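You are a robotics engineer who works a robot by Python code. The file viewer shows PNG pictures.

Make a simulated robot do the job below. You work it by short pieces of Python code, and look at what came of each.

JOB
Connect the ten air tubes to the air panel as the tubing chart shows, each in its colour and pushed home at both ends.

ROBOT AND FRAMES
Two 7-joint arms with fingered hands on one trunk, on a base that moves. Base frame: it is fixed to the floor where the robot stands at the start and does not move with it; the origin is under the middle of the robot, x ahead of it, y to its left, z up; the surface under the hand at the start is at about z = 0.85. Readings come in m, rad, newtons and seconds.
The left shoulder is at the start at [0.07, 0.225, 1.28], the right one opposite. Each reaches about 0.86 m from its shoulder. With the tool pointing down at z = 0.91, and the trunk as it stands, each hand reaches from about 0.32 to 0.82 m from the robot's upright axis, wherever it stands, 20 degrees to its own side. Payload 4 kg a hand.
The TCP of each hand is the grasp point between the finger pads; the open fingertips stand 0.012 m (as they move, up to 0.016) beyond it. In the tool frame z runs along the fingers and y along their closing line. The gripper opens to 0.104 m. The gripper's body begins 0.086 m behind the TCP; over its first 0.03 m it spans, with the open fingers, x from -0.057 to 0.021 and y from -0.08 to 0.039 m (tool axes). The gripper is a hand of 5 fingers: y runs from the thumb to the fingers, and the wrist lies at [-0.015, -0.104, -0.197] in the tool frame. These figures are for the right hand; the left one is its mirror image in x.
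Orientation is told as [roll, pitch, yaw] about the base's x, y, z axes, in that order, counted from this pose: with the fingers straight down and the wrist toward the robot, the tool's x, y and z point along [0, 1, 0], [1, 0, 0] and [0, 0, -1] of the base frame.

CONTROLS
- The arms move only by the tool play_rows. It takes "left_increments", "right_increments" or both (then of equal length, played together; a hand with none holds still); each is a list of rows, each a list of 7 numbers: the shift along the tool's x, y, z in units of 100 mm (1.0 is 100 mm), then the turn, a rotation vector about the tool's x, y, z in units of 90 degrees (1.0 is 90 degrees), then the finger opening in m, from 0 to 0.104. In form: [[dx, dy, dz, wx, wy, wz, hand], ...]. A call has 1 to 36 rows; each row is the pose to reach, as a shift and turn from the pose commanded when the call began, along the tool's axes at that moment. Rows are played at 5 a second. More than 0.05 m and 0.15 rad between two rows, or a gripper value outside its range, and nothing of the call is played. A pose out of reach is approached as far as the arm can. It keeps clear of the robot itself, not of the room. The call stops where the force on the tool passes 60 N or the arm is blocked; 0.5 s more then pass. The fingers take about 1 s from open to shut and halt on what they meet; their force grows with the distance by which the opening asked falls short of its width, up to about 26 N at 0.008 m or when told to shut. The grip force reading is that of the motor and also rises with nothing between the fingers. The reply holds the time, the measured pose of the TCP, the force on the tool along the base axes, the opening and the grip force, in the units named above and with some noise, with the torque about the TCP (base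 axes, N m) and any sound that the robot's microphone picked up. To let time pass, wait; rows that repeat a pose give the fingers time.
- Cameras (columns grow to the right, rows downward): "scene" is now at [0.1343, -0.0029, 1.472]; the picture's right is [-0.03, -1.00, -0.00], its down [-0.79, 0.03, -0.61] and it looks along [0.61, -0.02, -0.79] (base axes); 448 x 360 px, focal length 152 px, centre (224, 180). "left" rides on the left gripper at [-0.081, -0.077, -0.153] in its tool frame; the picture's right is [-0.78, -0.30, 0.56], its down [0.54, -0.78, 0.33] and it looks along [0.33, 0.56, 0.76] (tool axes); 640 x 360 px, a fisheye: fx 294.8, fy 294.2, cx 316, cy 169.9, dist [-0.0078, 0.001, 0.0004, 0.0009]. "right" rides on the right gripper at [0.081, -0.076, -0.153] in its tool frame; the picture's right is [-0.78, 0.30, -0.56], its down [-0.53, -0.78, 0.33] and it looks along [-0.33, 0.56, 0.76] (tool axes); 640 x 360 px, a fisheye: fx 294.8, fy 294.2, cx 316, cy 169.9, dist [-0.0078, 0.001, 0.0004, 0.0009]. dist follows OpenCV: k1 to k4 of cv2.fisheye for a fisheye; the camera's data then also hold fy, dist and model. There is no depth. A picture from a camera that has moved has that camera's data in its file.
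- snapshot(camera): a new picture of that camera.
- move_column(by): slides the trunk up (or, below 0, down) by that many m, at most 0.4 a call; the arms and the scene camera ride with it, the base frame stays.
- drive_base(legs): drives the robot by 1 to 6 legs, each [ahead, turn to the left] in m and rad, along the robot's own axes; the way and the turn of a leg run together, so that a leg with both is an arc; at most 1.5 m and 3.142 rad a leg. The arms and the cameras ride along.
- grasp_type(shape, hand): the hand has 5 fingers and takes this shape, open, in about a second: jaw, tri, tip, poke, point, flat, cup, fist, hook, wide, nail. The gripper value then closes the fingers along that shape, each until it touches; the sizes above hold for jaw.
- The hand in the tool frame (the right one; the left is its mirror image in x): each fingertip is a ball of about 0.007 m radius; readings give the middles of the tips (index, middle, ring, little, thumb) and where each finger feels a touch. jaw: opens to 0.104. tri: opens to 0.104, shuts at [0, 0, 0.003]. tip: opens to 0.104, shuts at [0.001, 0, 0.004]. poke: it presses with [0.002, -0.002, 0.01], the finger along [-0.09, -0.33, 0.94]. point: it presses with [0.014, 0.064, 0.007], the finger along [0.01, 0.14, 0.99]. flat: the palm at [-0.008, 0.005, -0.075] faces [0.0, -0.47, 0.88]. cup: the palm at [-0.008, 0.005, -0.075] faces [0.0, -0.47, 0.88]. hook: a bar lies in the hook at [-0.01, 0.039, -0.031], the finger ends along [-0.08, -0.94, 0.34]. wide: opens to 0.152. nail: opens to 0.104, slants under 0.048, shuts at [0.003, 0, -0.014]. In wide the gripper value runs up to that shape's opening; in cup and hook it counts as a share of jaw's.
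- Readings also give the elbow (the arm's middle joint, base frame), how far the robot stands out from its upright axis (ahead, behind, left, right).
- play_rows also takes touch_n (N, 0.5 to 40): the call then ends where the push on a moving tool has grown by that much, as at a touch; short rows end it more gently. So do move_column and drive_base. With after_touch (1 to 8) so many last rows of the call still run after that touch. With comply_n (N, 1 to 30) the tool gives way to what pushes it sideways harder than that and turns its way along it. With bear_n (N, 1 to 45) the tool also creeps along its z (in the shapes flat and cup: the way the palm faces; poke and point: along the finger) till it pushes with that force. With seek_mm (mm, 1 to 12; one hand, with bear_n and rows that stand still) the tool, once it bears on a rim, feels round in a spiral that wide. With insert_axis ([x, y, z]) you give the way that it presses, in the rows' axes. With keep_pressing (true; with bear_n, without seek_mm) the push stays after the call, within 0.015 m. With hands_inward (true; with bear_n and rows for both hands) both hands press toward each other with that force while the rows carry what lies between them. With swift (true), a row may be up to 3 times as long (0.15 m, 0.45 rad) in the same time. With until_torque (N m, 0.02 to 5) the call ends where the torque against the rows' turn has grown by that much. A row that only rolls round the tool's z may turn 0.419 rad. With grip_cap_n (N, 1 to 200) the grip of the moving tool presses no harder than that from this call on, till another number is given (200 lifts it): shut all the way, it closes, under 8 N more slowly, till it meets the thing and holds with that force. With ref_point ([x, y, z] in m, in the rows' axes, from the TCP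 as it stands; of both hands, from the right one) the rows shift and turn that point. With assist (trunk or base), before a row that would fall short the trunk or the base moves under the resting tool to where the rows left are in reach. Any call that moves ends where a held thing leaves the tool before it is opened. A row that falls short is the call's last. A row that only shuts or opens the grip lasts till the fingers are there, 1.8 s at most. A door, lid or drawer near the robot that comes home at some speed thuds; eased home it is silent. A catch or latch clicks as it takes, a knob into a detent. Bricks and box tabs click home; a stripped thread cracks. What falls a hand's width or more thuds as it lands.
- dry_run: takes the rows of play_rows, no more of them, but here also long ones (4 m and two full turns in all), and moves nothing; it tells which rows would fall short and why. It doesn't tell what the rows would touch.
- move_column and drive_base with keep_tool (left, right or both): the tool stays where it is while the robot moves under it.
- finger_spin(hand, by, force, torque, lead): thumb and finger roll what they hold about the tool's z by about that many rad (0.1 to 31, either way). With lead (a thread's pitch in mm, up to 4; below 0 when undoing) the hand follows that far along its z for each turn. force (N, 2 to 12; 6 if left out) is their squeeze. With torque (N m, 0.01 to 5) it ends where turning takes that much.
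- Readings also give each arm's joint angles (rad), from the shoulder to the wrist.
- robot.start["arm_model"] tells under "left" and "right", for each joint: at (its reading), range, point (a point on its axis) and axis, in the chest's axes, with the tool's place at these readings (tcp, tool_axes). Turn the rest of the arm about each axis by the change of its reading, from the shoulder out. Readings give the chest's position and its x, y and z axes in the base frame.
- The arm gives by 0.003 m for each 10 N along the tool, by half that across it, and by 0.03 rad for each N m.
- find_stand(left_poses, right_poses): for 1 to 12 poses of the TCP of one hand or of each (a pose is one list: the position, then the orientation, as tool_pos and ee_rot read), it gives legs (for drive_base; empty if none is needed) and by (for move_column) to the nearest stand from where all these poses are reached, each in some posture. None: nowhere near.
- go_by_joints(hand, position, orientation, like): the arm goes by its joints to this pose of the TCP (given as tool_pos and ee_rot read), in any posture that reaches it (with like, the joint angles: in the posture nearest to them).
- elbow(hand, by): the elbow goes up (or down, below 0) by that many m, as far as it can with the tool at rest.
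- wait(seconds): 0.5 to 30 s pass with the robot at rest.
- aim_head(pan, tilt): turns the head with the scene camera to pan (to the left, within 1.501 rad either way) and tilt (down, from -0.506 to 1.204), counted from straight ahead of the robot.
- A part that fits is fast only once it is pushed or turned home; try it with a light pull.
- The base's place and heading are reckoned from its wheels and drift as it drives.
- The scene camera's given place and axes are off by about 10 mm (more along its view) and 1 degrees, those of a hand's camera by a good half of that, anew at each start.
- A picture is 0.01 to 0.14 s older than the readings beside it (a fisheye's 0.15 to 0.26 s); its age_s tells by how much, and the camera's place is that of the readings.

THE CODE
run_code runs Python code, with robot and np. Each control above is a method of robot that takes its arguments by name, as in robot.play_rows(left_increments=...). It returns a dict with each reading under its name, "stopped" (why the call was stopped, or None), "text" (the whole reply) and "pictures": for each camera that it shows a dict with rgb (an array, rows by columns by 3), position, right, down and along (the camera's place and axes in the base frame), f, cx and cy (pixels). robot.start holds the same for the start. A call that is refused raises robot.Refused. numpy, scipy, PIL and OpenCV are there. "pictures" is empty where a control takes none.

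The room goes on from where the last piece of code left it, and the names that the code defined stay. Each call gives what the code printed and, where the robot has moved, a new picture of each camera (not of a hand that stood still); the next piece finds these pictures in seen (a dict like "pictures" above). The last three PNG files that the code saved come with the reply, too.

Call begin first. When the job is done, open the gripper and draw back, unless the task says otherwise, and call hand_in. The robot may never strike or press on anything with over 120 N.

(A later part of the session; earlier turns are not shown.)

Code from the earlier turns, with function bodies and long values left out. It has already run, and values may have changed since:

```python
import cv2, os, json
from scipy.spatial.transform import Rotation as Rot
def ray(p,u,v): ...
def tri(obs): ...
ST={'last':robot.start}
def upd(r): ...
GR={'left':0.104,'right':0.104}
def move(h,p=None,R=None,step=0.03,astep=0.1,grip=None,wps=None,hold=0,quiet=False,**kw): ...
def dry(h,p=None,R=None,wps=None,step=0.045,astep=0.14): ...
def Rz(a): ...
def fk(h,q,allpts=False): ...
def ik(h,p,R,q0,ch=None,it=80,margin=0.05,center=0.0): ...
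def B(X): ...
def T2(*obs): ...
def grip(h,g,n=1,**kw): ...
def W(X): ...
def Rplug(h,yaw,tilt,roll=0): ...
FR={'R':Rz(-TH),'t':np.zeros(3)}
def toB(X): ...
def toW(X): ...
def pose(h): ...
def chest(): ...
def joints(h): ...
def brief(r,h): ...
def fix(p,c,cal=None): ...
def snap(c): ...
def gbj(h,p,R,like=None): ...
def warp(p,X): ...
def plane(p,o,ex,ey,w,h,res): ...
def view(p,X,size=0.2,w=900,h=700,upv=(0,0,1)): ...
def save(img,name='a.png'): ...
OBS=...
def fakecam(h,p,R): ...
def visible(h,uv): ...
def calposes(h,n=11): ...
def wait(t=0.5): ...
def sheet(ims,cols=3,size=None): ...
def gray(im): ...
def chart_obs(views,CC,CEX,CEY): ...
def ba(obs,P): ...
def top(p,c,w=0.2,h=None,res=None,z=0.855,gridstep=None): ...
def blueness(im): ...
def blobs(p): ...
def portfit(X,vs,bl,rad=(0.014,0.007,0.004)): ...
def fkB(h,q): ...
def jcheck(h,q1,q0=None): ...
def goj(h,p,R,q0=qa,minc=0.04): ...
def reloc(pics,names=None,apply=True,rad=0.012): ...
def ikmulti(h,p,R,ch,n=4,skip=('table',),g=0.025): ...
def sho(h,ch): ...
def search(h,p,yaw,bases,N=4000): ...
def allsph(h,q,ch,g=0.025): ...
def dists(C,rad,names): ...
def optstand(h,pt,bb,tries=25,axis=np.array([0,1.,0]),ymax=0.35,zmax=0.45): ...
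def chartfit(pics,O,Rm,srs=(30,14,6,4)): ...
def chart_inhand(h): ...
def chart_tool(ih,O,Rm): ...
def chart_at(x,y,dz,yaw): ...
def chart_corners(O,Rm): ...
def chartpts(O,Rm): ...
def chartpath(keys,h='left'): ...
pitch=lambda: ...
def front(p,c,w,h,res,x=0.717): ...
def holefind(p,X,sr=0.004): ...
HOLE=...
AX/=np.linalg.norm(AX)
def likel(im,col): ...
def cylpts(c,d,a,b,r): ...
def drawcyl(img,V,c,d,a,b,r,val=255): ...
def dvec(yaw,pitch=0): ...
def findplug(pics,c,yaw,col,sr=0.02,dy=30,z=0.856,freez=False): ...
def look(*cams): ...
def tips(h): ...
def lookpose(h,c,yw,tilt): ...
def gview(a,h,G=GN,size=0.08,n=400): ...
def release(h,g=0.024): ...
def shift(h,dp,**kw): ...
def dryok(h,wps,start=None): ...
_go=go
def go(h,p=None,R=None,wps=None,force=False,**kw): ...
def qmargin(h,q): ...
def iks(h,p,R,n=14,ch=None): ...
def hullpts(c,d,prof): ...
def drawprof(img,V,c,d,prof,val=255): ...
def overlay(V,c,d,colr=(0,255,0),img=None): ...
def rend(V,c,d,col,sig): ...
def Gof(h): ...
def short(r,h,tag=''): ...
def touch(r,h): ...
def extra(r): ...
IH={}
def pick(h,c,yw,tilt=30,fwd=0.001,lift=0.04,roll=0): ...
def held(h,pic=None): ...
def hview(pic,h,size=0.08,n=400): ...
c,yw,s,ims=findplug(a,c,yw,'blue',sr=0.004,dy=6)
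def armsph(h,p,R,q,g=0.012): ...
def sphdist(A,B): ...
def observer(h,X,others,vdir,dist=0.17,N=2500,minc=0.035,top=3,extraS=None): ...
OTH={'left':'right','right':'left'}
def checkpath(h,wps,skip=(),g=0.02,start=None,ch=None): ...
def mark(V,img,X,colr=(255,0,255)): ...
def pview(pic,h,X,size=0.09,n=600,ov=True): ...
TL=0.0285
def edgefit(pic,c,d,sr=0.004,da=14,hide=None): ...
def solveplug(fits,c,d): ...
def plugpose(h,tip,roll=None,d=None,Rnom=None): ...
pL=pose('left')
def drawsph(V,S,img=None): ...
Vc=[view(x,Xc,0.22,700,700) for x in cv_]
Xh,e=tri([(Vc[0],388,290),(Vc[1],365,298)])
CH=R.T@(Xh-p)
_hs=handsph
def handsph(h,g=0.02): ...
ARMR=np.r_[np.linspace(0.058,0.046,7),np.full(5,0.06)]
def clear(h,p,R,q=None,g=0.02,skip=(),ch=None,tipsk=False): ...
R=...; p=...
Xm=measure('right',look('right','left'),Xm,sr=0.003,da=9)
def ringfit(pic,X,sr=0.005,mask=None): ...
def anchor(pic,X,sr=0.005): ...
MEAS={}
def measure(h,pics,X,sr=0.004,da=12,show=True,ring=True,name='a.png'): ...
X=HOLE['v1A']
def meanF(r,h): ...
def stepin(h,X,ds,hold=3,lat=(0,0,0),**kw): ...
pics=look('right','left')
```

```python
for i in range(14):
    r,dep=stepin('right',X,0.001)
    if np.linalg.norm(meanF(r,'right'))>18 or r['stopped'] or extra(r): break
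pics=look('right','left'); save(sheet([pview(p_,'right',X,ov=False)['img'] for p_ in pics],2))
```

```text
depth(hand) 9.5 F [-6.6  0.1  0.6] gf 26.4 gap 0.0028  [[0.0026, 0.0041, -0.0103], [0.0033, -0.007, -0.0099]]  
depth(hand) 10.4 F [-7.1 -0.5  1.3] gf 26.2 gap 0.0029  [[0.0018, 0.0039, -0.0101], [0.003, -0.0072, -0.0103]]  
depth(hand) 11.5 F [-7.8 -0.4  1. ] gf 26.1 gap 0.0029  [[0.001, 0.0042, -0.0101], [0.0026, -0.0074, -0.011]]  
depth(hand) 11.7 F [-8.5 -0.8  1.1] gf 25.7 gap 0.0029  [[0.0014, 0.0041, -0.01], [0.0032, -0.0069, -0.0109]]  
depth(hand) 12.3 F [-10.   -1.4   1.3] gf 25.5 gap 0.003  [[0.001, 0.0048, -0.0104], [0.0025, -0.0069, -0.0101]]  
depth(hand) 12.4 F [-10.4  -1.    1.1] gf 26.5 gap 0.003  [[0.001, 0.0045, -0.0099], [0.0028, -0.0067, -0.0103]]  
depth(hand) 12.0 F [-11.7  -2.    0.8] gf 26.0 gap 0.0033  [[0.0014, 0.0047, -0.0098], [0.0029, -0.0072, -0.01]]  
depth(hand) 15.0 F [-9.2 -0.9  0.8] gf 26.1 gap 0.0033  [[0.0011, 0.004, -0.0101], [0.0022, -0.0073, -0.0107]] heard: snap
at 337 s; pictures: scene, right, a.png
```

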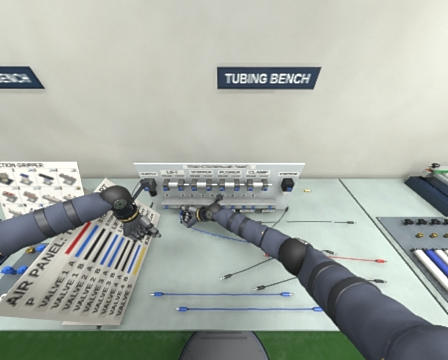

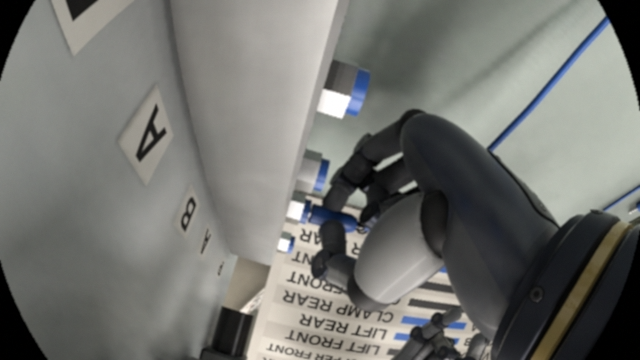

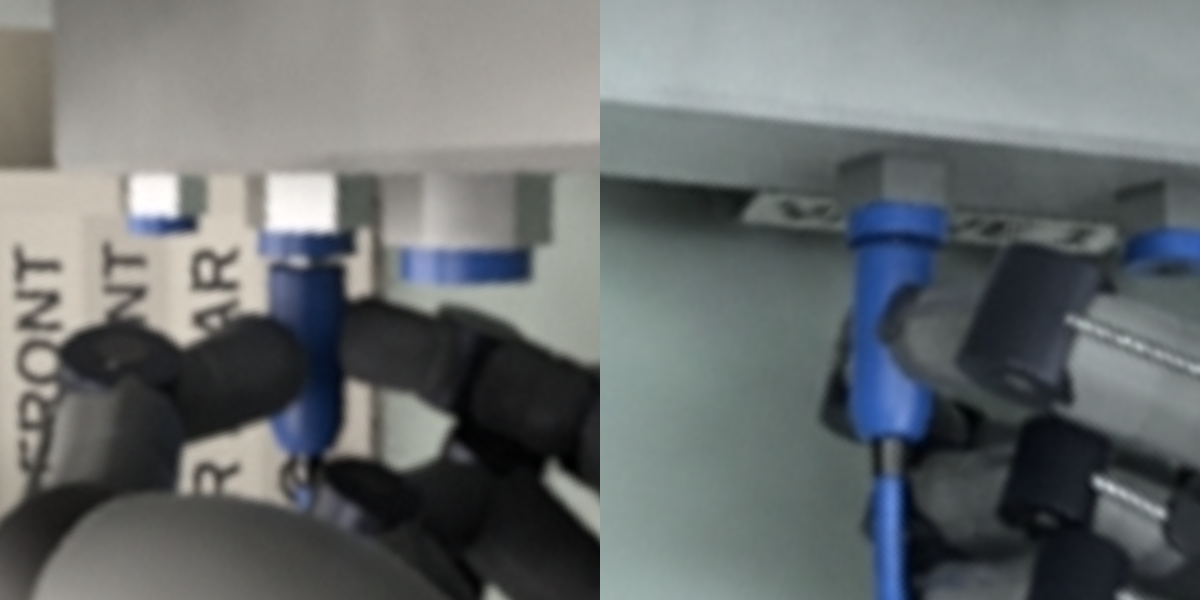

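```python
for i in range(7):
    r,dep=stepin('right',X,0.001)
    if np.linalg.norm(meanF(r,'right'))>17 or r['stopped'] or extra(r): break
i1=pview(look('right'),'right',X,0.05,ov=False)['img']
for i in range(14):
    r,dep=stepin('right',X,-0.0012)
    if meanF(r,'right')[0]>3.5 or r['stopped'] or extra(r): break
i2=pview(look('right'),'right',X,0.05,ov=False)['img']; save(sheet([i1,i2],2))
```

```text
depth(hand) 16.7 F [-9.4 -0.9  1.3] gf 25.8 gap 0.0033  [[0.0011, 0.0036, -0.0108], [0.0019, -0.0071, -0.0102]]  
depth(hand) 16.8 F [-9.1 -1.9  1.1] gf 25.9 gap 0.0033  [[0.0, 0.0048, -0.01], [0.0019, -0.0073, -0.0102]]  
depth(hand) 17.1 F [-11.1  -1.8   1.5] gf 25.7 gap 0.0033  [[0.0009, 0.0037, -0.0101], [0.0021, -0.0064, -0.0106]]  
depth(hand) 17.2 F [-12.5  -1.3   1.1] gf 25.8 gap 0.0033  [[0.0001, 0.004, -0.0095], [0.0017, -0.0075, -0.0093]]  
depth(hand) 17.6 F [-13.9  -1.9   3. ] gf 26.1 gap 0.0036  [[0.0013, 0.0035, -0.0099], [0.002, -0.0073, -0.0101]]  
depth(hand) 17.9 F [-15.9  -3.3   2.2] gf 25.9 gap 0.0034  [[0.0011, 0.0047, -0.0098], [0.0015, -0.0059, -0.0102]]  
depth(hand) 18.1 F [-17.9  -2.7   1.4] gf 25.6 gap 0.0034  [[0.0003, 0.0041, -0.0097], [0.002, -0.0064, -0.0097]]  
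depth(hand) 16.9 F [-14.7  -1.6   1.4] gf 26.0 gap 0.0035  [[0.0012, 0.0041, -0.0099], [0.0015, -0.0055, -0.0106]]  
depth(hand) 16.9 F [-12.3  -1.5   1.3] gf 25.9 gap 0.0035  [[0.0008, 0.0041, -0.0105], [0.0023, -0.0063, -0.0108]]  
depth(hand) 16.8 F [-11.3  -2.1   1.2] gf 26.0 gap 0.0035  [[0.001, 0.004, -0.0104], [0.0015, -0.0059, -0.0106]]  
depth(hand) 16.8 F [-9.3 -2.   2.5] gf 26.1 gap 0.0035  [[0.0008, 0.0042, -0.0096], [0.0019, -0.0065, -0.0094]]  
depth(hand) 16.8 F [-7.7 -1.7  1.2] gf 26.0 gap 0.0032  [[0.0003, 0.0039, -0.01], [0.0024, -0.0058, -0.0102]]  
depth(hand) 16.6 F [-5.7 -1.2  0.7] gf 25.9 gap 0.0031  [[0.0006, 0.0041, -0.0098], [0.0032, -0.0071, -0.0111]]  
depth(hand) 16.4 F [-3.7 -0.9  0.2] gf 25.9 gap 0.003  [[0.0006, 0.0041, -0.0098], [0.0022, -0.0062, -0.0109]]  
depth(hand) 14.9 F [-1.9 -0.2  0.2] gf 21.2 gap 0.0029  [[0.0034, 0.0034, -0.0098], [0.0029, -0.0066, -0.0102]]  
depth(hand) 15.6 F [-0.8  0.  -0.5] gf 13.0 gap 0.003  [[0.006, 0.0038, -0.0087], [0.0033, -0.0069, -0.0103]]  
depth(hand) 16.1 F [ 1.8 -0.1  1.3] gf 25.7 gap 0.0024  [[0.0034, 0.004, -0.009], [0.0036, -0.0073, -0.0101]]  
depth(hand) 16.0 F [4.3 0.1 0.9] gf 25.9 gap 0.002  [[0.0038, 0.0045, -0.0087], [0.0048, -0.0066, -0.0092]]
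at 356 s; pictures: scene, a.png
```

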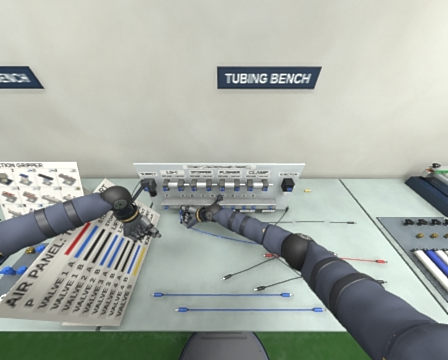

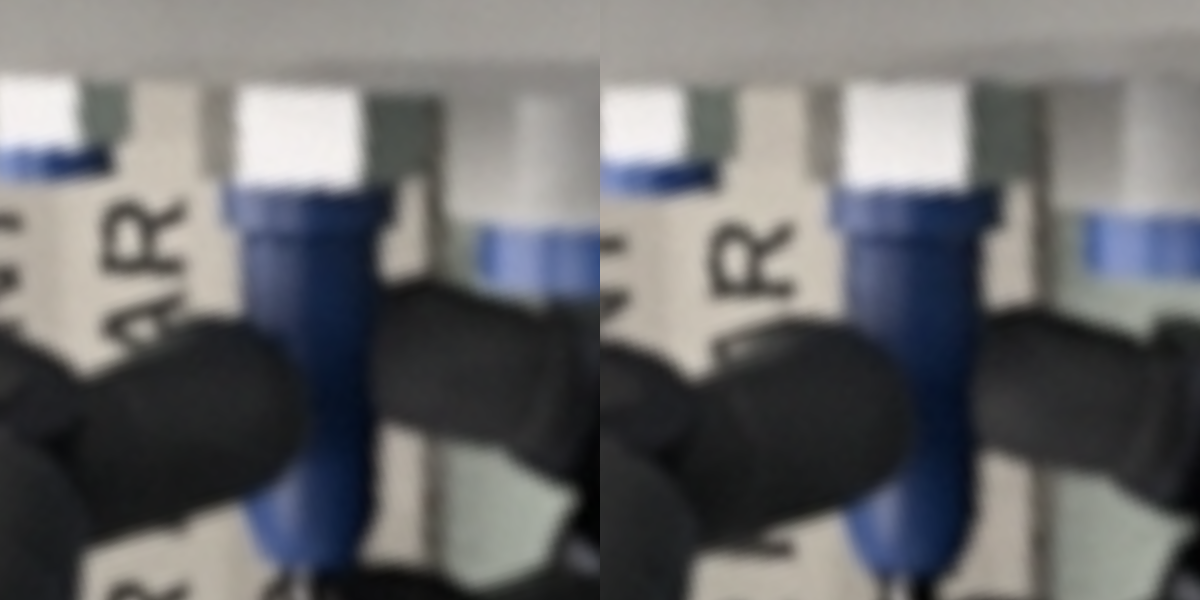

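```python
stepin('right',X,0.0025)
def letgo(h,back=0.05,g=0.024):
    r=grip(h,g,4); p,R=pose(h); r=move(h,p-R[:,2]*0.025,R,step=0.006,quiet=True,touch_n=6); short(r,h,'letgo')
    if not r['stopped']: r=move(h,p-R[:,2]*back-0.01*AX,R,step=0.012,quiet=True)
    return r
letgo('right')
DONE={'v1A':'blue'}
go('right',wps=[([0.58,0.05,1.0],Rplug('right',20,30,70)),([0.58,-0.15,1.05],Rplug('right',80,20,10))],quiet=False)
a,b=look('right','left'); save(top(a,[0.53,-0.05],0.9,0.45,0.0007,z=0.853,gridstep=0.05))
```

```text
depth(hand) 16.0 F [ 0.9 -0.6  1.1] gf 25.9 gap 0.002  [[0.0035, 0.0049, -0.0082], [0.0043, -0.0071, -0.0089]]  
letgo G [0.6939 0.1742 0.9267] F [-0.4 -0.4 -0.1] gap 0.0246 gf 0.1 touch None 
right t 364.9 pos [ 0.5802 -0.1507  1.0484] rpy [ 20.2  10.3 -10.2] F [ 0.2 -0.3 -0.7] gap 0.0246 gf 0.0 q [ 0.99  1.   -1.22  2.23  0.83 -1.25  1.54] stop None
at 365 s; pictures: scene, right, a.png
```

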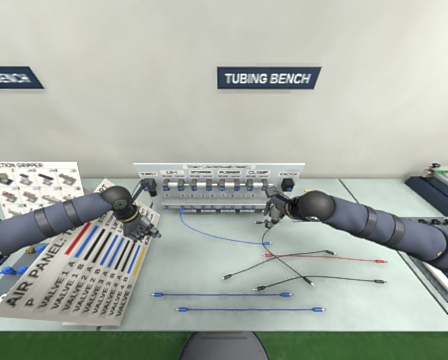

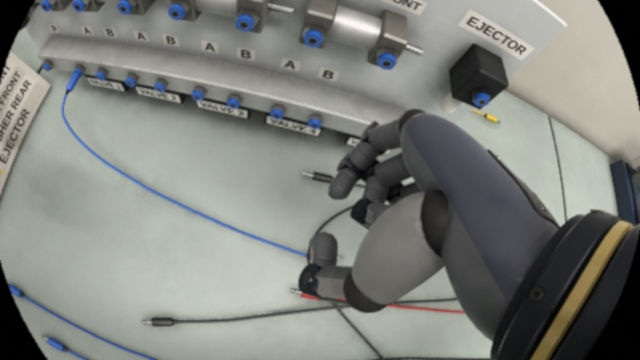

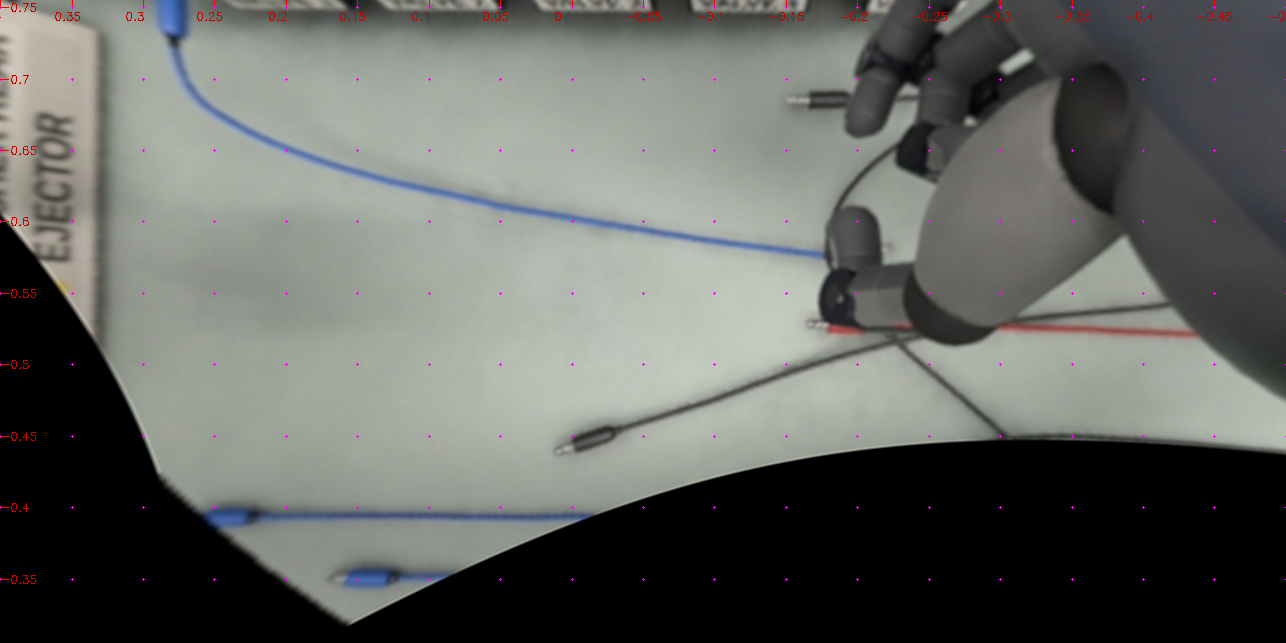

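```python
go('right',[0.58,-0.50,1.12],Rplug('right',100,20,10),quiet=False)
shift('left',[0,-0.03,0.10],quiet=True)
r=upd(robot.grasp_type(shape='nail',hand='left')); r=grip('left',0.024,3); print(tips('left'))
c=np.array([0.575,-0.2,0.856]); p,R=lookpose('left',c,-97,30)
w_=[([0.55,0.1,1.05],Rplug('left',-60,30)),(p+[0,0,0.02],R)]; print(checkpath('left',w_,skip=('table',)),dryok('left',w_))
go('left',wps=w_,skip=('table',),quiet=False)
b=look('left'); c,yw,s,ims=findplug(b,c,-97,'blue'); save(np.hstack([top(b,c,0.2,0.2,0.0005,gridstep=0.02),ims[0]]))
```

```text
right t 368.0 pos [ 0.5829 -0.5014  1.1223] rpy [19.9  9.9 10.2] F [-0.5 -0.2  0.5] gap 0.0246 gf 0.0 q [ 0.99  1.54 -1.01  1.49  1.98 -1.15 -0.19] stop None 
(array([-0.0014,  0.0192, -0.0141]), array([-0.0021, -0.02  , -0.0145]))
((-0.008, 'chart15', 32), 0.0, array([ 0.65,  0.17, -1.31,  1.61,  0.16, -0.98,  1.5 ])) (True, 'every row is in reach')
Traceback (most recent call last):
  File "code69", line 7, in <module>
    go('left',wps=w_,skip=('table',),quiet=False)
    ~~^^^^^^^^^^^^^^^^^^^^^^^^^^^^^^^^^^^^^^^^^^^
  File "code50", line 12, in go
    return _go(h,wps=wps,**kw)
  File "code12", line 6, in go
    if w[0]<minc: raise Exception('clearance %s'%(w,))
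                  ^^^^^^^^^^^^^^^^^^^^^^^^^^^^^^^^^^^^
Exception: clearance (-0.008, 'chart15', 32)
at 373 s; pictures: scene, right, left
```

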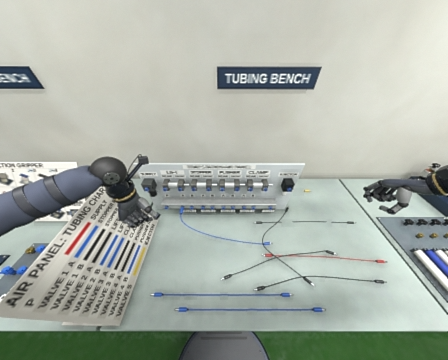

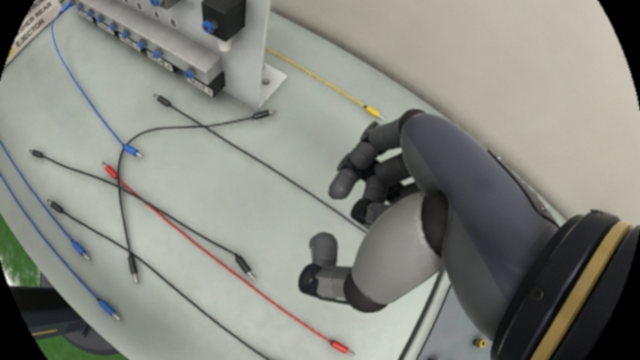

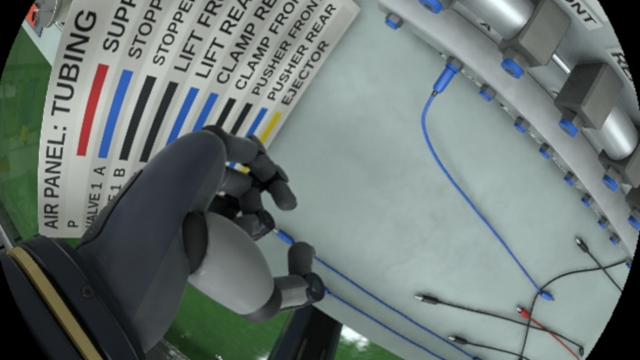

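```python
def nowclear(h,skip=('table',)): return clear(h,*pose(h),joints(h),GR[h],skip)
r=upd(robot.move_column(by=0.05)); print(chest()[0],toB(r['left_elbow']),nowclear('left'))
print(checkpath('left',w_,skip=('table',)))
go('left',*w_[0],skip=('table',),quiet=False); print(toB(ST['last']['left_elbow']),nowclear('left'))
print(checkpath('left',w_[1:],skip=('table',)))
```

```text
[ 0.1215 -0.0007  1.3771] [0.3539 0.5109 1.3355] (0.14, 'cyl', 4)
((0.008, 'chart15', 32), 0.0, array([ 0.57,  0.14, -1.3 ,  1.49,  0.09, -0.86,  1.47]))
left t 376.0 pos [0.5493 0.0992 1.051 ] rpy [-30.   -0.2  29.9] F [-0.3  0.1 -0.4] gap 0.024 gf 0.1 q [ 1.    0.83 -1.69  2.36  0.11 -1.48  2.37] stop None 
[0.3893 0.4539 1.2536] (0.072, 'chart15', 32)
((0.026, 'chart15', 32), 0.0, array([ 0.61,  0.14, -1.35,  1.47,  0.1 , -0.84,  1.53]))
at 376 s; pictures: scene, right, left
```

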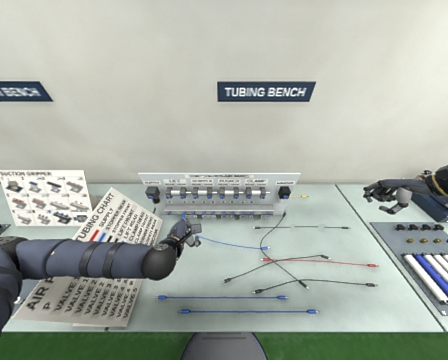

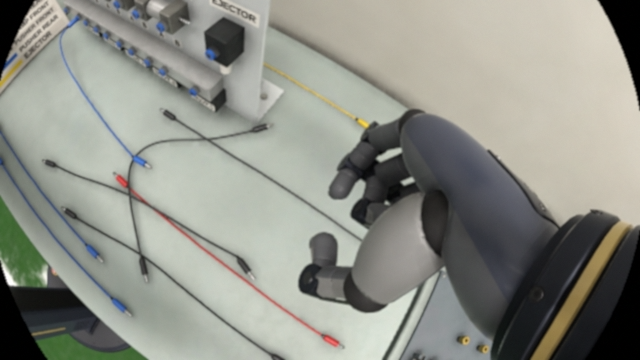

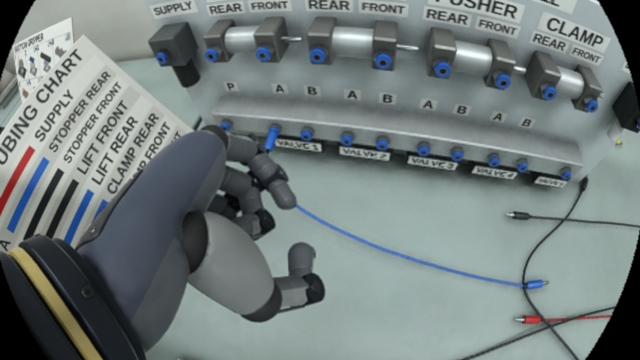

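```python
def gos(h,p=None,R=None,wps=None,skip=('table',),seg=0.12,minc=0.015,**kw):
    wps=[(p,R)] if wps is None else wps; r=None
    ok,t=dryok(h,wps)
    if not ok: raise Exception(t)
    for p,R in wps:
        p0,Ra=pose(h); p=p0 if p is None else np.asarray(p,float); R=Ra if R is None else R; rv=Rot.from_matrix(Ra.T@R).as_rotvec()
        n=max(1,int(np.ceil(max(np.linalg.norm(p-p0)/seg,np.linalg.norm(rv)/0.6))))
        for i in range(1,n+1):
            w=[(p0+(p-p0)*i/n,Ra@Rot.from_rotvec(rv*i/n).as_matrix())]
            for k in range(2):
                c=checkpath(h,w,skip,GR[h])[0]
                if c[0]<0.04 and c[2]>=21 and joints(h)[2]>-1.9:
                    upd(robot.elbow(hand=h,by=0.04)); print('elbow up',c,np.round(joints(h),2))
                else: break
            r=_go(h,wps=w,skip=skip,minc=minc,**kw)
            if r['stopped']: return r
    return r
gos('left',*w_[1]); brief(ST['last'],'left'); print(toB(ST['last']['left_elbow']),nowclear('left'))
b=look('left'); c,yw,s,ims=findplug(b,c,-97,'blue'); save(np.hstack([top(b,c,0.2,0.2,0.0005,gridstep=0.02),ims[0]]))
```

```text
elbow up (0.022, 'chart15', 32) [ 1.23  0.79 -1.92  2.37  0.16 -1.46  2.53]
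left t 380.3 pos [ 0.5804 -0.1616  0.9119] rpy [-30.1  -0.1  -7. ] F [-0.3 -0.4 -0.2] gap 0.024 gf 0.1 q [ 1.1   0.09 -2.01  1.48  0.15 -0.78  2.26] stop None 
[0.4836 0.2321 1.2235] (0.084, 'c_v4B', 3)
plug blue [ 0.5797 -0.1944  0.856 ] -85.7 ncc 0.97
at 381 s; pictures: scene, left, a.png
```

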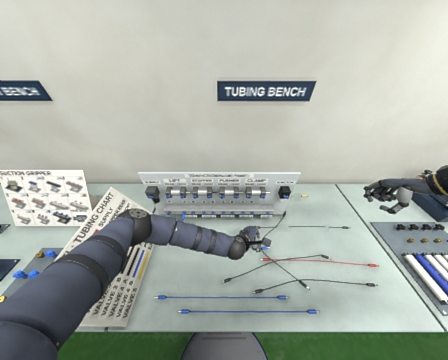

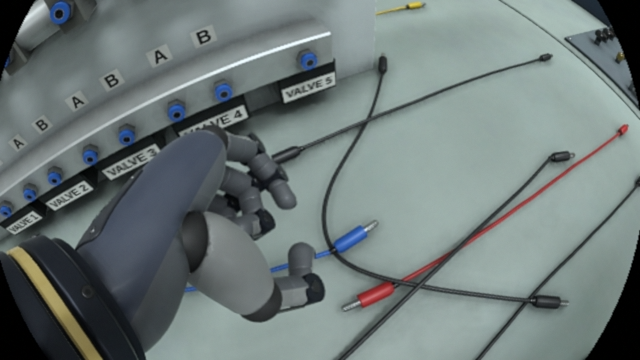

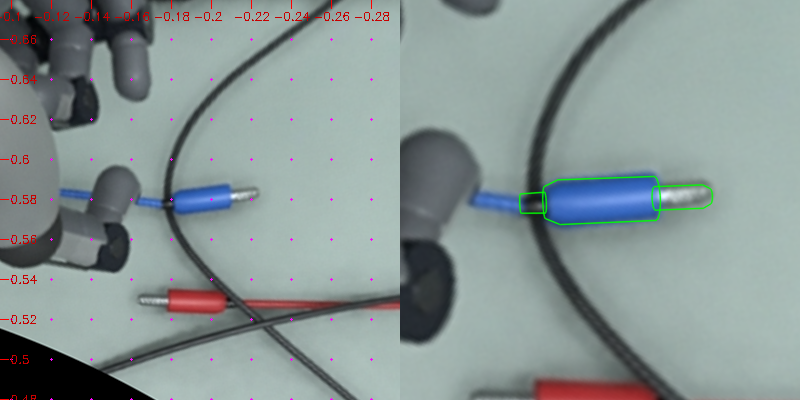

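```python
ct=np.array([0.5795,-0.150,0.854])
ok=pick('left',ct,-95,tilt=20,fwd=0,lift=0.035)
b=look('left'); save(view(b,ct+[0,-0.02,0.03],0.16,600,600))
```

```text
down G [ 0.5803 -0.1507  0.8589] F [0.4 0.1 1.1] gap 0.0238 gf 0.1 touch  [-, [0.0023, -0.0236, -0.0071]] STOP stopped in row 5 (left hand): the force on the tool changed by as much
shut G [ 0.5806 -0.1508  0.8584] F [ 0.1 -0.2  2.5] gap 0.0 gf 5.5 touch  [[0.0012, 0.0065, -0.008], [0.0004, -0.0036, -0.0074]] 
lift G [ 0.5792 -0.1505  0.8934] F [-0.2 -0.4 -0.5] gap 0.0 gf 4.6 touch None 
tips (array([-0.0035,  0.0038, -0.0123]), array([-0.003 , -0.0092, -0.0142])) inhand (array([-0.0004, -0.0032, -0.0101]), array([-0.939 , -0.0027,  0.3439]))
at 390 s; pictures: scene, left, a.png
```

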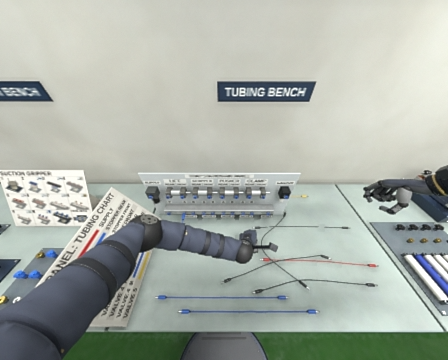

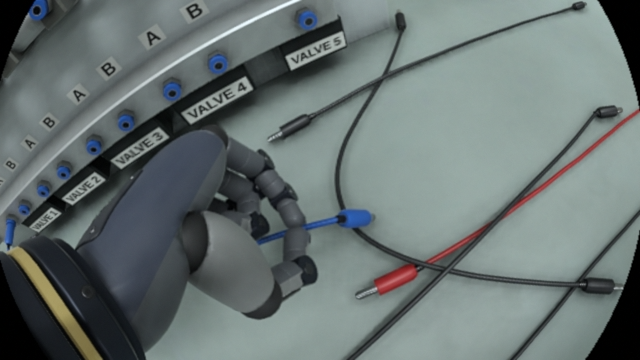

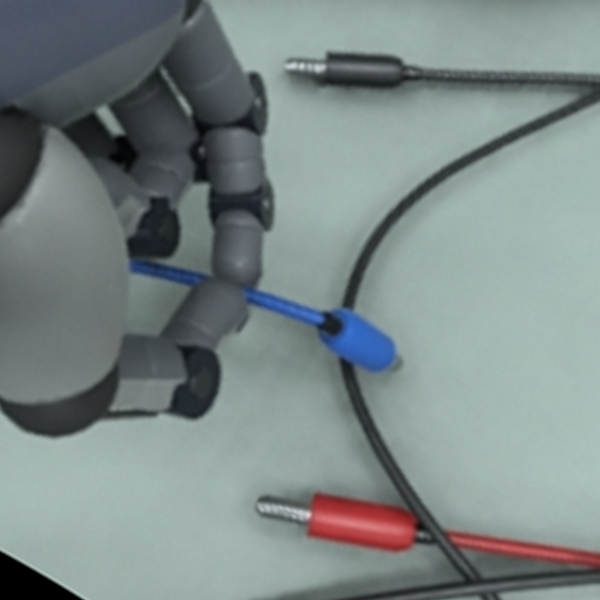

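```python
shift('left',[0,0,0.025],step=0.008,quiet=True)
Rg=Rplug('left',-105,20); G=Gof('left')
r=move('left',np.array([0.565,-0.05,0.915])-Rg@G,Rg,step=0.012,astep=0.04,quiet=True)
r=move('left',np.array([0.572,-0.02,0.863])-Rg@G,Rg,step=0.006,quiet=True); short(r,'left')
release('left'); shift('left',[0,0.0,0.04],step=0.01,quiet=True)
c=np.array([0.56,-0.06,0.856]); gos('left',*lookpose('left',c,-105,30))
b=look('left'); c,yw,s,ims=findplug(b,c,-105,'blue',sr=0.03,dy=42); save(np.hstack([top(b,c,0.2,0.2,0.0005,gridstep=0.02),ims[0]]))
```

```text
G [ 0.5713 -0.0201  0.8626] F [0.3 0.3 0. ] gap 0.0 gf 4.6 touch None 
plug blue [ 0.5618 -0.0684  0.856 ] -134.1 ncc 0.864
at 400 s; pictures: scene, left, a.png
```

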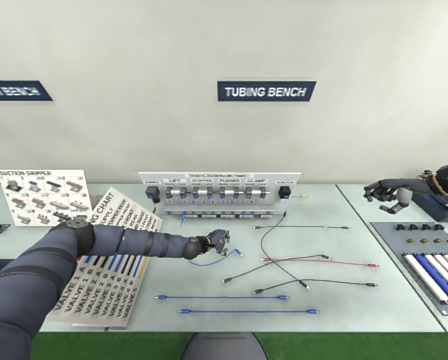

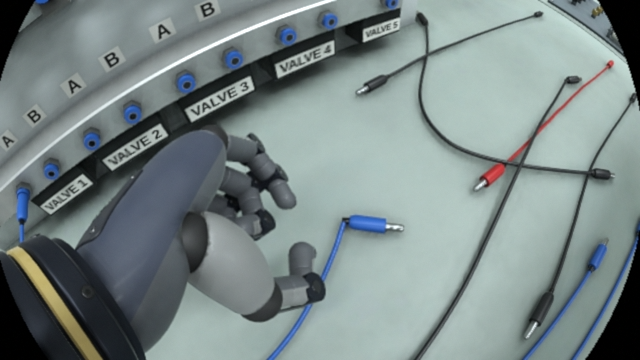

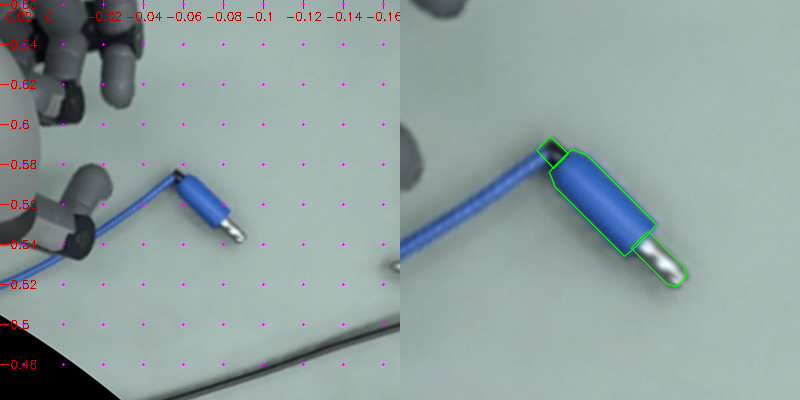

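```python
gos('left',*lookpose('left',c,yw,30))
b=look('left'); c,yw,s,ims=findplug(b,c,yw,'blue',sr=0.006,dy=12)
ok=pick('left',c,yw,fwd=0.002)
r=grip('left',0.0,4,grip_cap_n=26); short(r,'left')
b=look('left'); save(np.hstack([ims[0],hview(b,'left')]))
X=HOLE['stopR']
for ro in (0,15,30,45,60):
    p2,R2=plugpose('left',X+0.0145*AX,ro); print(ro,clear('left',p2,R2,g=0.006,tipsk=True),[np.round(q,2) for q in iks('left',p2,R2)[:1]],checkpath('left',[([0.58,0.05,1.02],Rplug('left',-65,30,ro/2)),(p2-0.04*AX,R2)]),dryok('left',[([0.58,0.05,1.02],Rplug('left',-65,30,ro/2)),(p2-0.04*AX,R2),(p2,R2)]))
```

```text
plug blue [ 0.5631 -0.0672  0.856 ] -133.8 ncc 0.864
down G [ 0.5614 -0.0688  0.8588] F [0.1 0.4 1. ] gap 0.024 gf 0.0 touch  [-, [0.0024, -0.0224, -0.0068]] STOP stopped in row 6 (left hand): the force on the tool changed by as much
shut G [ 0.5615 -0.0694  0.8574] F [0.  0.2 3.2] gap 0.0064 gf 5.1 touch  [[-0.0038, 0.0043, -0.0125], [-0.0012, -0.0084, -0.0124]] 
lift G [ 0.5606 -0.0692  0.8954] F [-0.7  0.1 -0.9] gap 0.0051 gf 4.7 touch  [[-0.0026, 0.0031, -0.0128], [-0.002, -0.0085, -0.0129]] 
tips (array([-0.0032,  0.0073, -0.0137]), array([-0.0042, -0.0131, -0.0155])) inhand (array([ 0.0005, -0.0023, -0.0142]), array([-0.8643,  0.0006,  0.5029]))
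 G [ 0.5604 -0.0695  0.8955] F [-0.1 -0.1 -0.3] gap 0.0042 gf 12.0 touch  [[-0.0037, 0.0039, -0.0107], [-0.0028, -0.0083, -0.0124]] 
0 (0.019, 'c_liftF', 3) [array([ 1.5 ,  0.26, -2.  ,  1.56, -2.22,  1.71,  0.03])] ((0.003, 'chart15', 32), 0.0002, array([ 0.4 , -0.03, -0.6 ,  1.71, -0.67, -1.96,  2.03])) (True, 'every row is in reach')
15 (0.013, 'c_liftF', 3) [array([ 1.52,  0.4 , -1.97,  1.66, -2.19,  1.49,  0.08])] ((0.01, 'chart15', 32), 0.0102, array([ 0.48,  0.15, -0.65,  1.82, -0.22, -1.96,  2.28])) (True, 'every row is in reach')
30 (0.011, 'c_liftF', 3) [array([ 1.4 ,  0.57, -1.78,  1.74, -2.23,  1.35,  0.04])] ((0.013, 'chart15', 32), 0.0, array([ 0.55,  0.36, -0.71,  1.89,  0.23, -1.86,  2.57])) (True, 'every row is in reach')
45 (0.011, 'c_liftF', 3) [array([ 1.16,  0.71, -1.47,  1.77, -2.26,  1.22, -0.08])] ((0.009, 'chart15', 32), 0.0, array([ 0.57,  0.54, -0.75,  1.92,  0.55, -1.6 ,  2.74])) (True, 'every row is in reach')
60 (0.015, 'c_liftF', 3) [array([ 1.06,  0.8 , -1.37,  1.76, -2.13,  0.97, -0.15])] ((-0.003, 'chart15', 32), 0.0, array([ 0.57,  0.69, -0.77,  1.92,  0.79, -1.29,  2.81])) (True, 'every row is in reach')
at 413 s; pictures: scene, left, a.png
```

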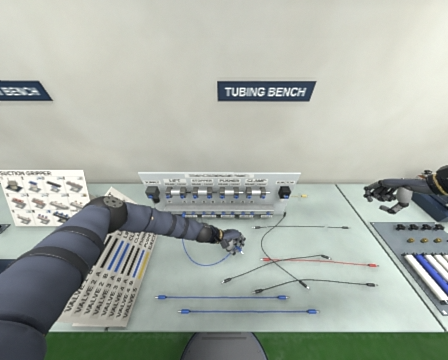

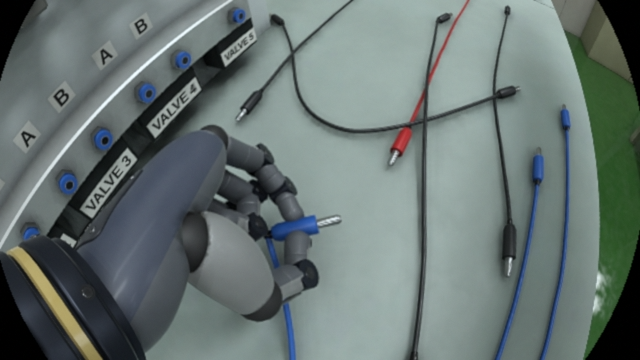

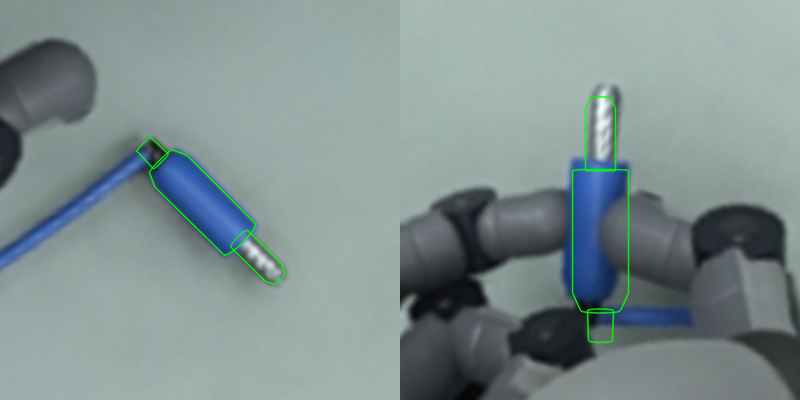

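```python
IH['left']=(IH['left'][0]+0.002*IH['left'][1],IH['left'][1])
p1,R1=plugpose('left',X-0.025*AX,30)
gos('left',[0.58,0.0,0.98],Rplug('left',-90,30,10),step=0.02,astep=0.08); brief(ST['last'],'left')
gos('left',[0.60,0.08,1.04],Rplug('left',-40,30,25),step=0.02,astep=0.08); brief(ST['last'],'left')
gos('left',p1,R1,step=0.02,astep=0.08); brief(ST['last'],'left'); short(ST['last'],'left')
def othset(h,X):
    p,R=pose(h); q=joints(h); return [armsph(h,p,R,q),armsph(h,p+0.04*AX,R,q),armsph(h,p-0.03*AX+[0,0,0.03],R,q)]
ob=observer('right',X-0.012*AX,othset('left',X),[-0.3,-0.95,0.0],0.15)
for o in ob: print(checkpath('right',[o[:2]]),dryok('right',[o[:2]]))
```

```text
left t 415.9 pos [ 0.5794 -0.0002  0.9787] rpy [-30.1  10.   -0. ] F [-0.1  0.6 -0.9] gap 0.0044 gf 11.6 q [ 1.38  0.54 -2.09  1.92  0.4  -0.73  2.25] stop None 
left t 419.0 pos [0.5996 0.0802 1.0408] rpy [-30.3  24.9  49.9] F [-1.3 -0.4  0.2] gap 0.0044 gf 11.8 q [ 1.37  0.72 -1.86  2.11  0.7  -1.22  2.78] stop None 
left t 421.9 pos [0.6721 0.1236 1.0482] rpy [-30.1  29.9  90. ] F [-0.3  0.5 -0.6] gap 0.0044 gf 11.7 q [ 0.94  0.6  -1.23  1.89  0.61 -1.68  2.99] stop None 
 G [0.6672 0.1303 1.0598] F [-0.3  0.5 -0.6] gap 0.0044 gf 11.7 touch  [[-0.0047, 0.0032, -0.0122], [-0.0026, -0.0073, -0.0111]] 
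obs 1.63 [0.6205 0.1318 0.9544] [-0.42 -0.89  0.15] 0.147 [ 0.54  0.27 -1.11  1.4   0.92 -0.55  1.93] 0.053
obs 1.65 [0.6195 0.1086 0.9603] [-0.31 -0.95 -0.02] 0.188 [ 0.44  0.25 -0.91  1.2   1.83 -0.55  0.75] 0.04
obs 1.71 [0.6277 0.1121 0.9574] [-0.25 -0.92  0.32] 0.137 [ 0.67  0.3  -1.15  1.39  1.05 -0.74  1.84] 0.04
((0.045, 'c_clampF', 4), 0.0, array([ 0.44,  0.21, -0.94,  1.4 ,  0.9 , -0.64,  1.8 ])) (True, 'every row is in reach')
((0.039, 'c_clampF', 4), 0.0, array([ 0.38,  0.2 , -0.8 ,  1.2 ,  1.72, -0.61,  0.78])) (True, 'every row is in reach')
((0.037, 'c_clampF', 4), 0.0, array([ 0.59,  0.26, -1.02,  1.39,  0.99, -0.82,  1.77])) (True, 'every row is in reach')
at 422 s; pictures: scene, left
```

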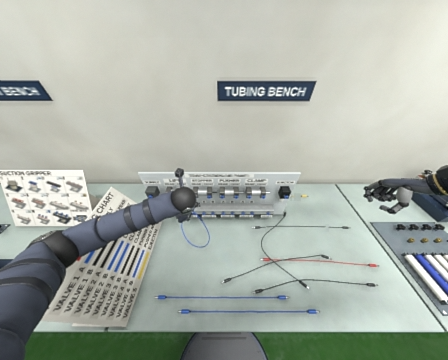

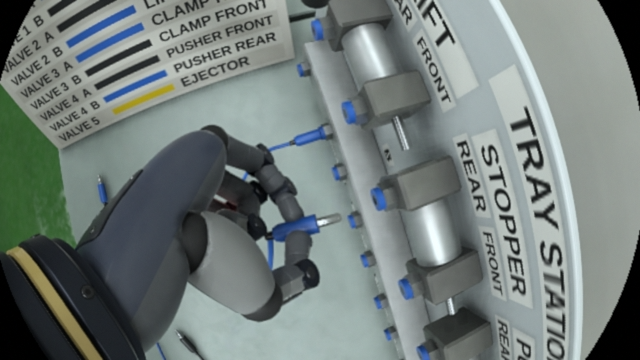

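```python
def zone(y0,y1,x0=0.58):
    P=np.array([[x,y,z] for x in np.arange(x0,0.70,0.03) for y in np.arange(y0,y1+0.001,0.03) for z in np.arange(0.87,1.08,0.03)]); return P,np.full(len(P),0.02)
ob=observer('right',X-0.012*AX,othset('left',X),[-0.3,-0.95,0.1],0.15,N=5000,extraS=zone(0.10,0.25))
o=ob[0]; print(checkpath('right',[o[:2]]),dryok('right',[o[:2]]))
gos('right',wps=[([0.56,-0.2,1.05],Rot.from_rotvec(0.5*Rot.from_matrix(o[1]@pose('right')[1].T).as_rotvec()).as_matrix()@pose('right')[1]),o[:2]],seg=0.3)
measure('left',look('left','right'),X)
```

```text
obs 1.85 [0.6071 0.0332 0.9561] [-0.18 -0.96  0.21] 0.202 [ 0.68  0.45 -1.11  1.33  1.6  -0.82  1.  ] 0.038
obs 1.89 [0.6266 0.0531 0.9602] [-0.28 -0.94  0.18] 0.213 [ 0.53  0.46 -1.08  1.57  0.9  -0.63  2.02] 0.054
obs 1.9 [0.6191 0.0567 0.9753] [-0.2  -0.95  0.25] 0.204 [ 0.63  0.42 -1.06  1.33  1.68 -0.7   0.9 ] 0.038
((0.037, 'c_clampF', 4), 0.0, array([ 0.62,  0.42, -1.  ,  1.33,  1.52, -0.89,  1.  ])) (True, 'every row is in reach')
ring [(0.96, array([0.9, 1.1, 0.1])), (0.94, array([ 0.7, -0.2, -0.3]))]
fits [(0.55, (0.9, -1.1, -1.8)), (0.46, (1.1, 0.8, 6.0))]
tip-hole mm: along -23.0  y -1.3 z 1.3 | plug yaw -0.3 pitch 6.2 | err 0.20 IH (array([-0.0014, -0.0029, -0.012 ]), array([-0.9034, -0.0623,  0.4243]))
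at 428 s; pictures: scene, right, a.png
```

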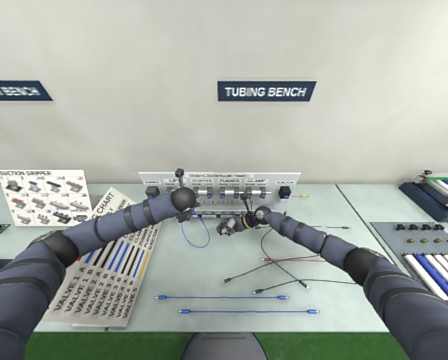

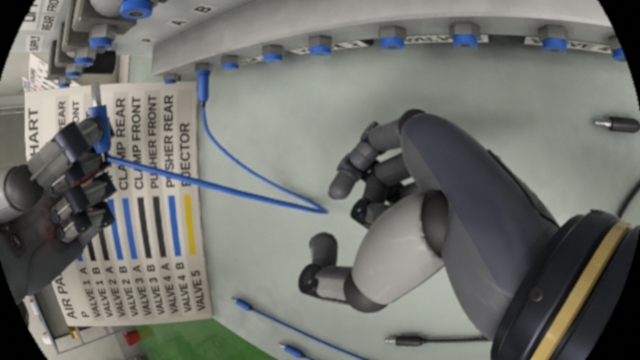

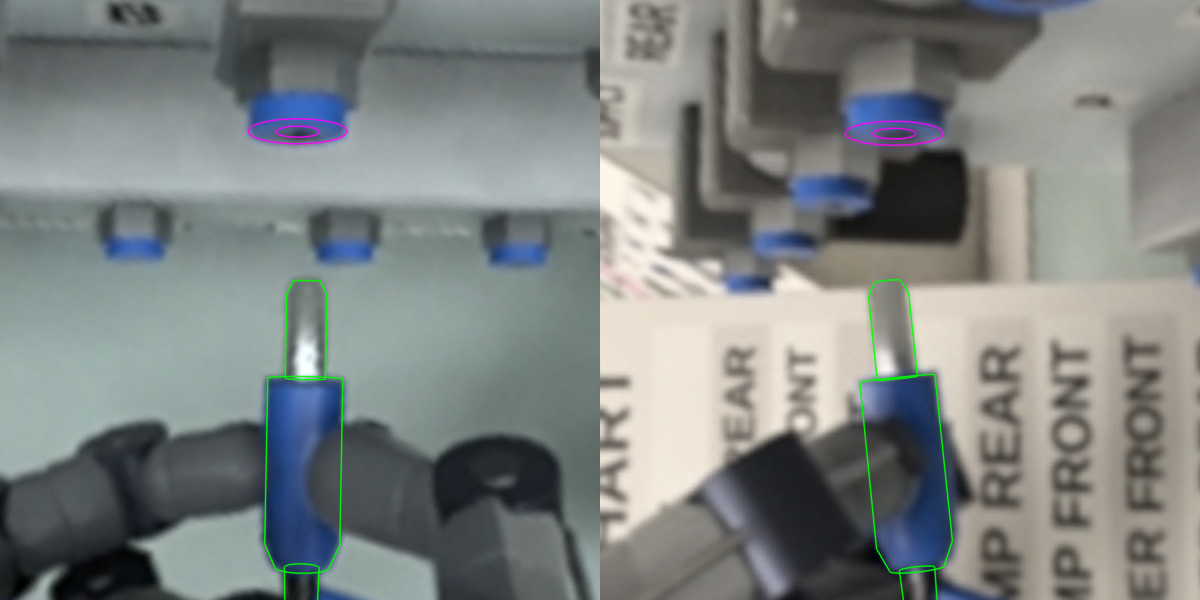

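```python
def lateral():
    o=MEAS['off']; return np.linalg.norm(o-AX*(o@AX))
def angerr(): return np.degrees(np.arccos(np.clip(MEAS['d']@AX,-1,1)))
def align(h,X,n=4,name='a.png'):
    for k in range(n):
        p,R=plugpose(h,X-(0.006 if k==0 and (angerr()>3 or lateral()>0.002) else 0.004)*AX)
        p2=p+0.019*AX; cl=clear(h,p2,R,g=0.006,tipsk=True)
        if cl[0]<0.004: print('TIGHT',cl); return False
        r=move(h,p,R,step=0.005,astep=0.04,quiet=True)
        if r['stopped'] or extra(r): brief(r,h); return False
        measure(h,look(h,OTH[h]),X,sr=0.0025,da=6,name=name)
        if lateral()<0.0006 and angerr()<2 and MEAS['err']<0.8: return True
    return False
def push(h,X,fmax=17.0):
    o=MEAS['off']; lat=-(o-AX*(o@AX))*0.7; log=[]; snapd=False; F0=meanF(wait(),h)
    def st(ds,lat=(0,0,0)):
        r=shift(h,ds*AX+np.array(lat),step=0.002,hold=3,quiet=True); c,d=held(h); F=meanF(r,h); e=extra(r)
        log.append('%.1f:%.1f%s'%((c+TL*d-X)@AX*1000,-F@AX,'['+e+']' if e else '')); return r,(c+TL*d-X)@AX,F,e
    r,dep,F,e=st(-(o@AX)-0.0005,lat); res='?'
    for i in range(45):
        r,dep,F,e=st(0.0015 if not snapd else 0.0012); snapd|='snap' in e; fl=F-AX*(F@AX)
        if r['stopped']: res='stopped '+r['stopped']; break
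        if dep<0.003 and -F@AX>4: res='rim'; break
        if np.linalg.norm(fl)>6: res='side force %s'%F; break
        if snapd and -F@AX>fmax: res='home'; break
        if -F@AX>22 or dep>0.024: res='no snap'; break
    print(' '.join(log)); print('push:',res,'F',np.round(F,1),'gf',r[h+'_grasp_force']); log.clear()
    if res!='home': return False
    r,dep,F,e=st(-0.006)
    for i in range(14):
        r,dep,F,e=st(-0.0012)
        if F@AX>3 or e or r['stopped']: break
    held_=F@AX>3; pics=look(h,OTH[h]); save(sheet([view(p_,X-0.008*AX,0.05,450,450,upv=AX) for p_ in pics],2),'b.png')
    st(0.002); print('pull',' '.join(log)); return held_
if align('left',X): print(push('left',X))
```

```text
ring [(0.9, array([2.3, 0.9, 0. ])), (0.93, array([ 0.9, -0.3, -0.4]))]
fits [(0.55, (-1.1, 0.1, 0.3)), (0.43, (-0.4, -0.7, 1.5))]
tip-hole mm: along -5.7  y -0.2 z 0.9 | plug yaw -0.2 pitch 1.5 | err 0.33 IH (array([-0.0004, -0.0023, -0.0115]), array([-0.9128, -0.0755,  0.4014]))
ring [(0.89, array([-0.7,  0.3, -0.1])), (0.93, array([ 0.7, -0.2, -0.3]))]
fits [(0.57, (0.6, 1.3, 0.3)), (0.42, (2.0, 0.0, -0.3))]
tip-hole mm: along -3.5  y 0.8 z -0.1 | plug yaw 0.6 pitch -0.6 | err 0.62 IH (array([-0.0019, -0.0013, -0.0114]), array([-0.9102, -0.0641,  0.4091]))
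ring [(0.83, array([ 0.5,  0.7, -0.1])), (0.94, array([ 0.9, -0.3, -0.2]))]
fits [(0.56, (-1.3, -2.1, 0.0)), (0.42, (-1.0, -0.5, 0.3))]
tip-hole mm: along -5.0  y -0.2 z 0.3 | plug yaw -0.1 pitch -0.1 | err 0.03 IH (array([-0.0001, -0.003 , -0.0109]), array([-0.911 , -0.0671,  0.4068]))
-0.6:-0.1 -0.6:-0.1 1.7:1.2 3.9:2.5 4.1:3.5 4.5:4.2 7.6:2.5 7.7:4.7 9.1:4.7 9.7:5.3 9.5:7.5 11.4:8.9 12.0:11.1 14.2:9.0[heard: snap] 15.4:8.9 15.7:12.0 15.8:14.3 15.6:15.8 17.4:16.3 17.6:16.1 17.9:17.9
push: home F [-17.9   0.5  -0.7] gf 25.7
pull 17.7:9.4 17.6:6.7 17.5:5.2 17.0:2.2 15.7:0.5 15.6:0.9 15.7:-3.7 15.8:-0.4
True
at 460 s; pictures: scene, left, a.png, b.png
```

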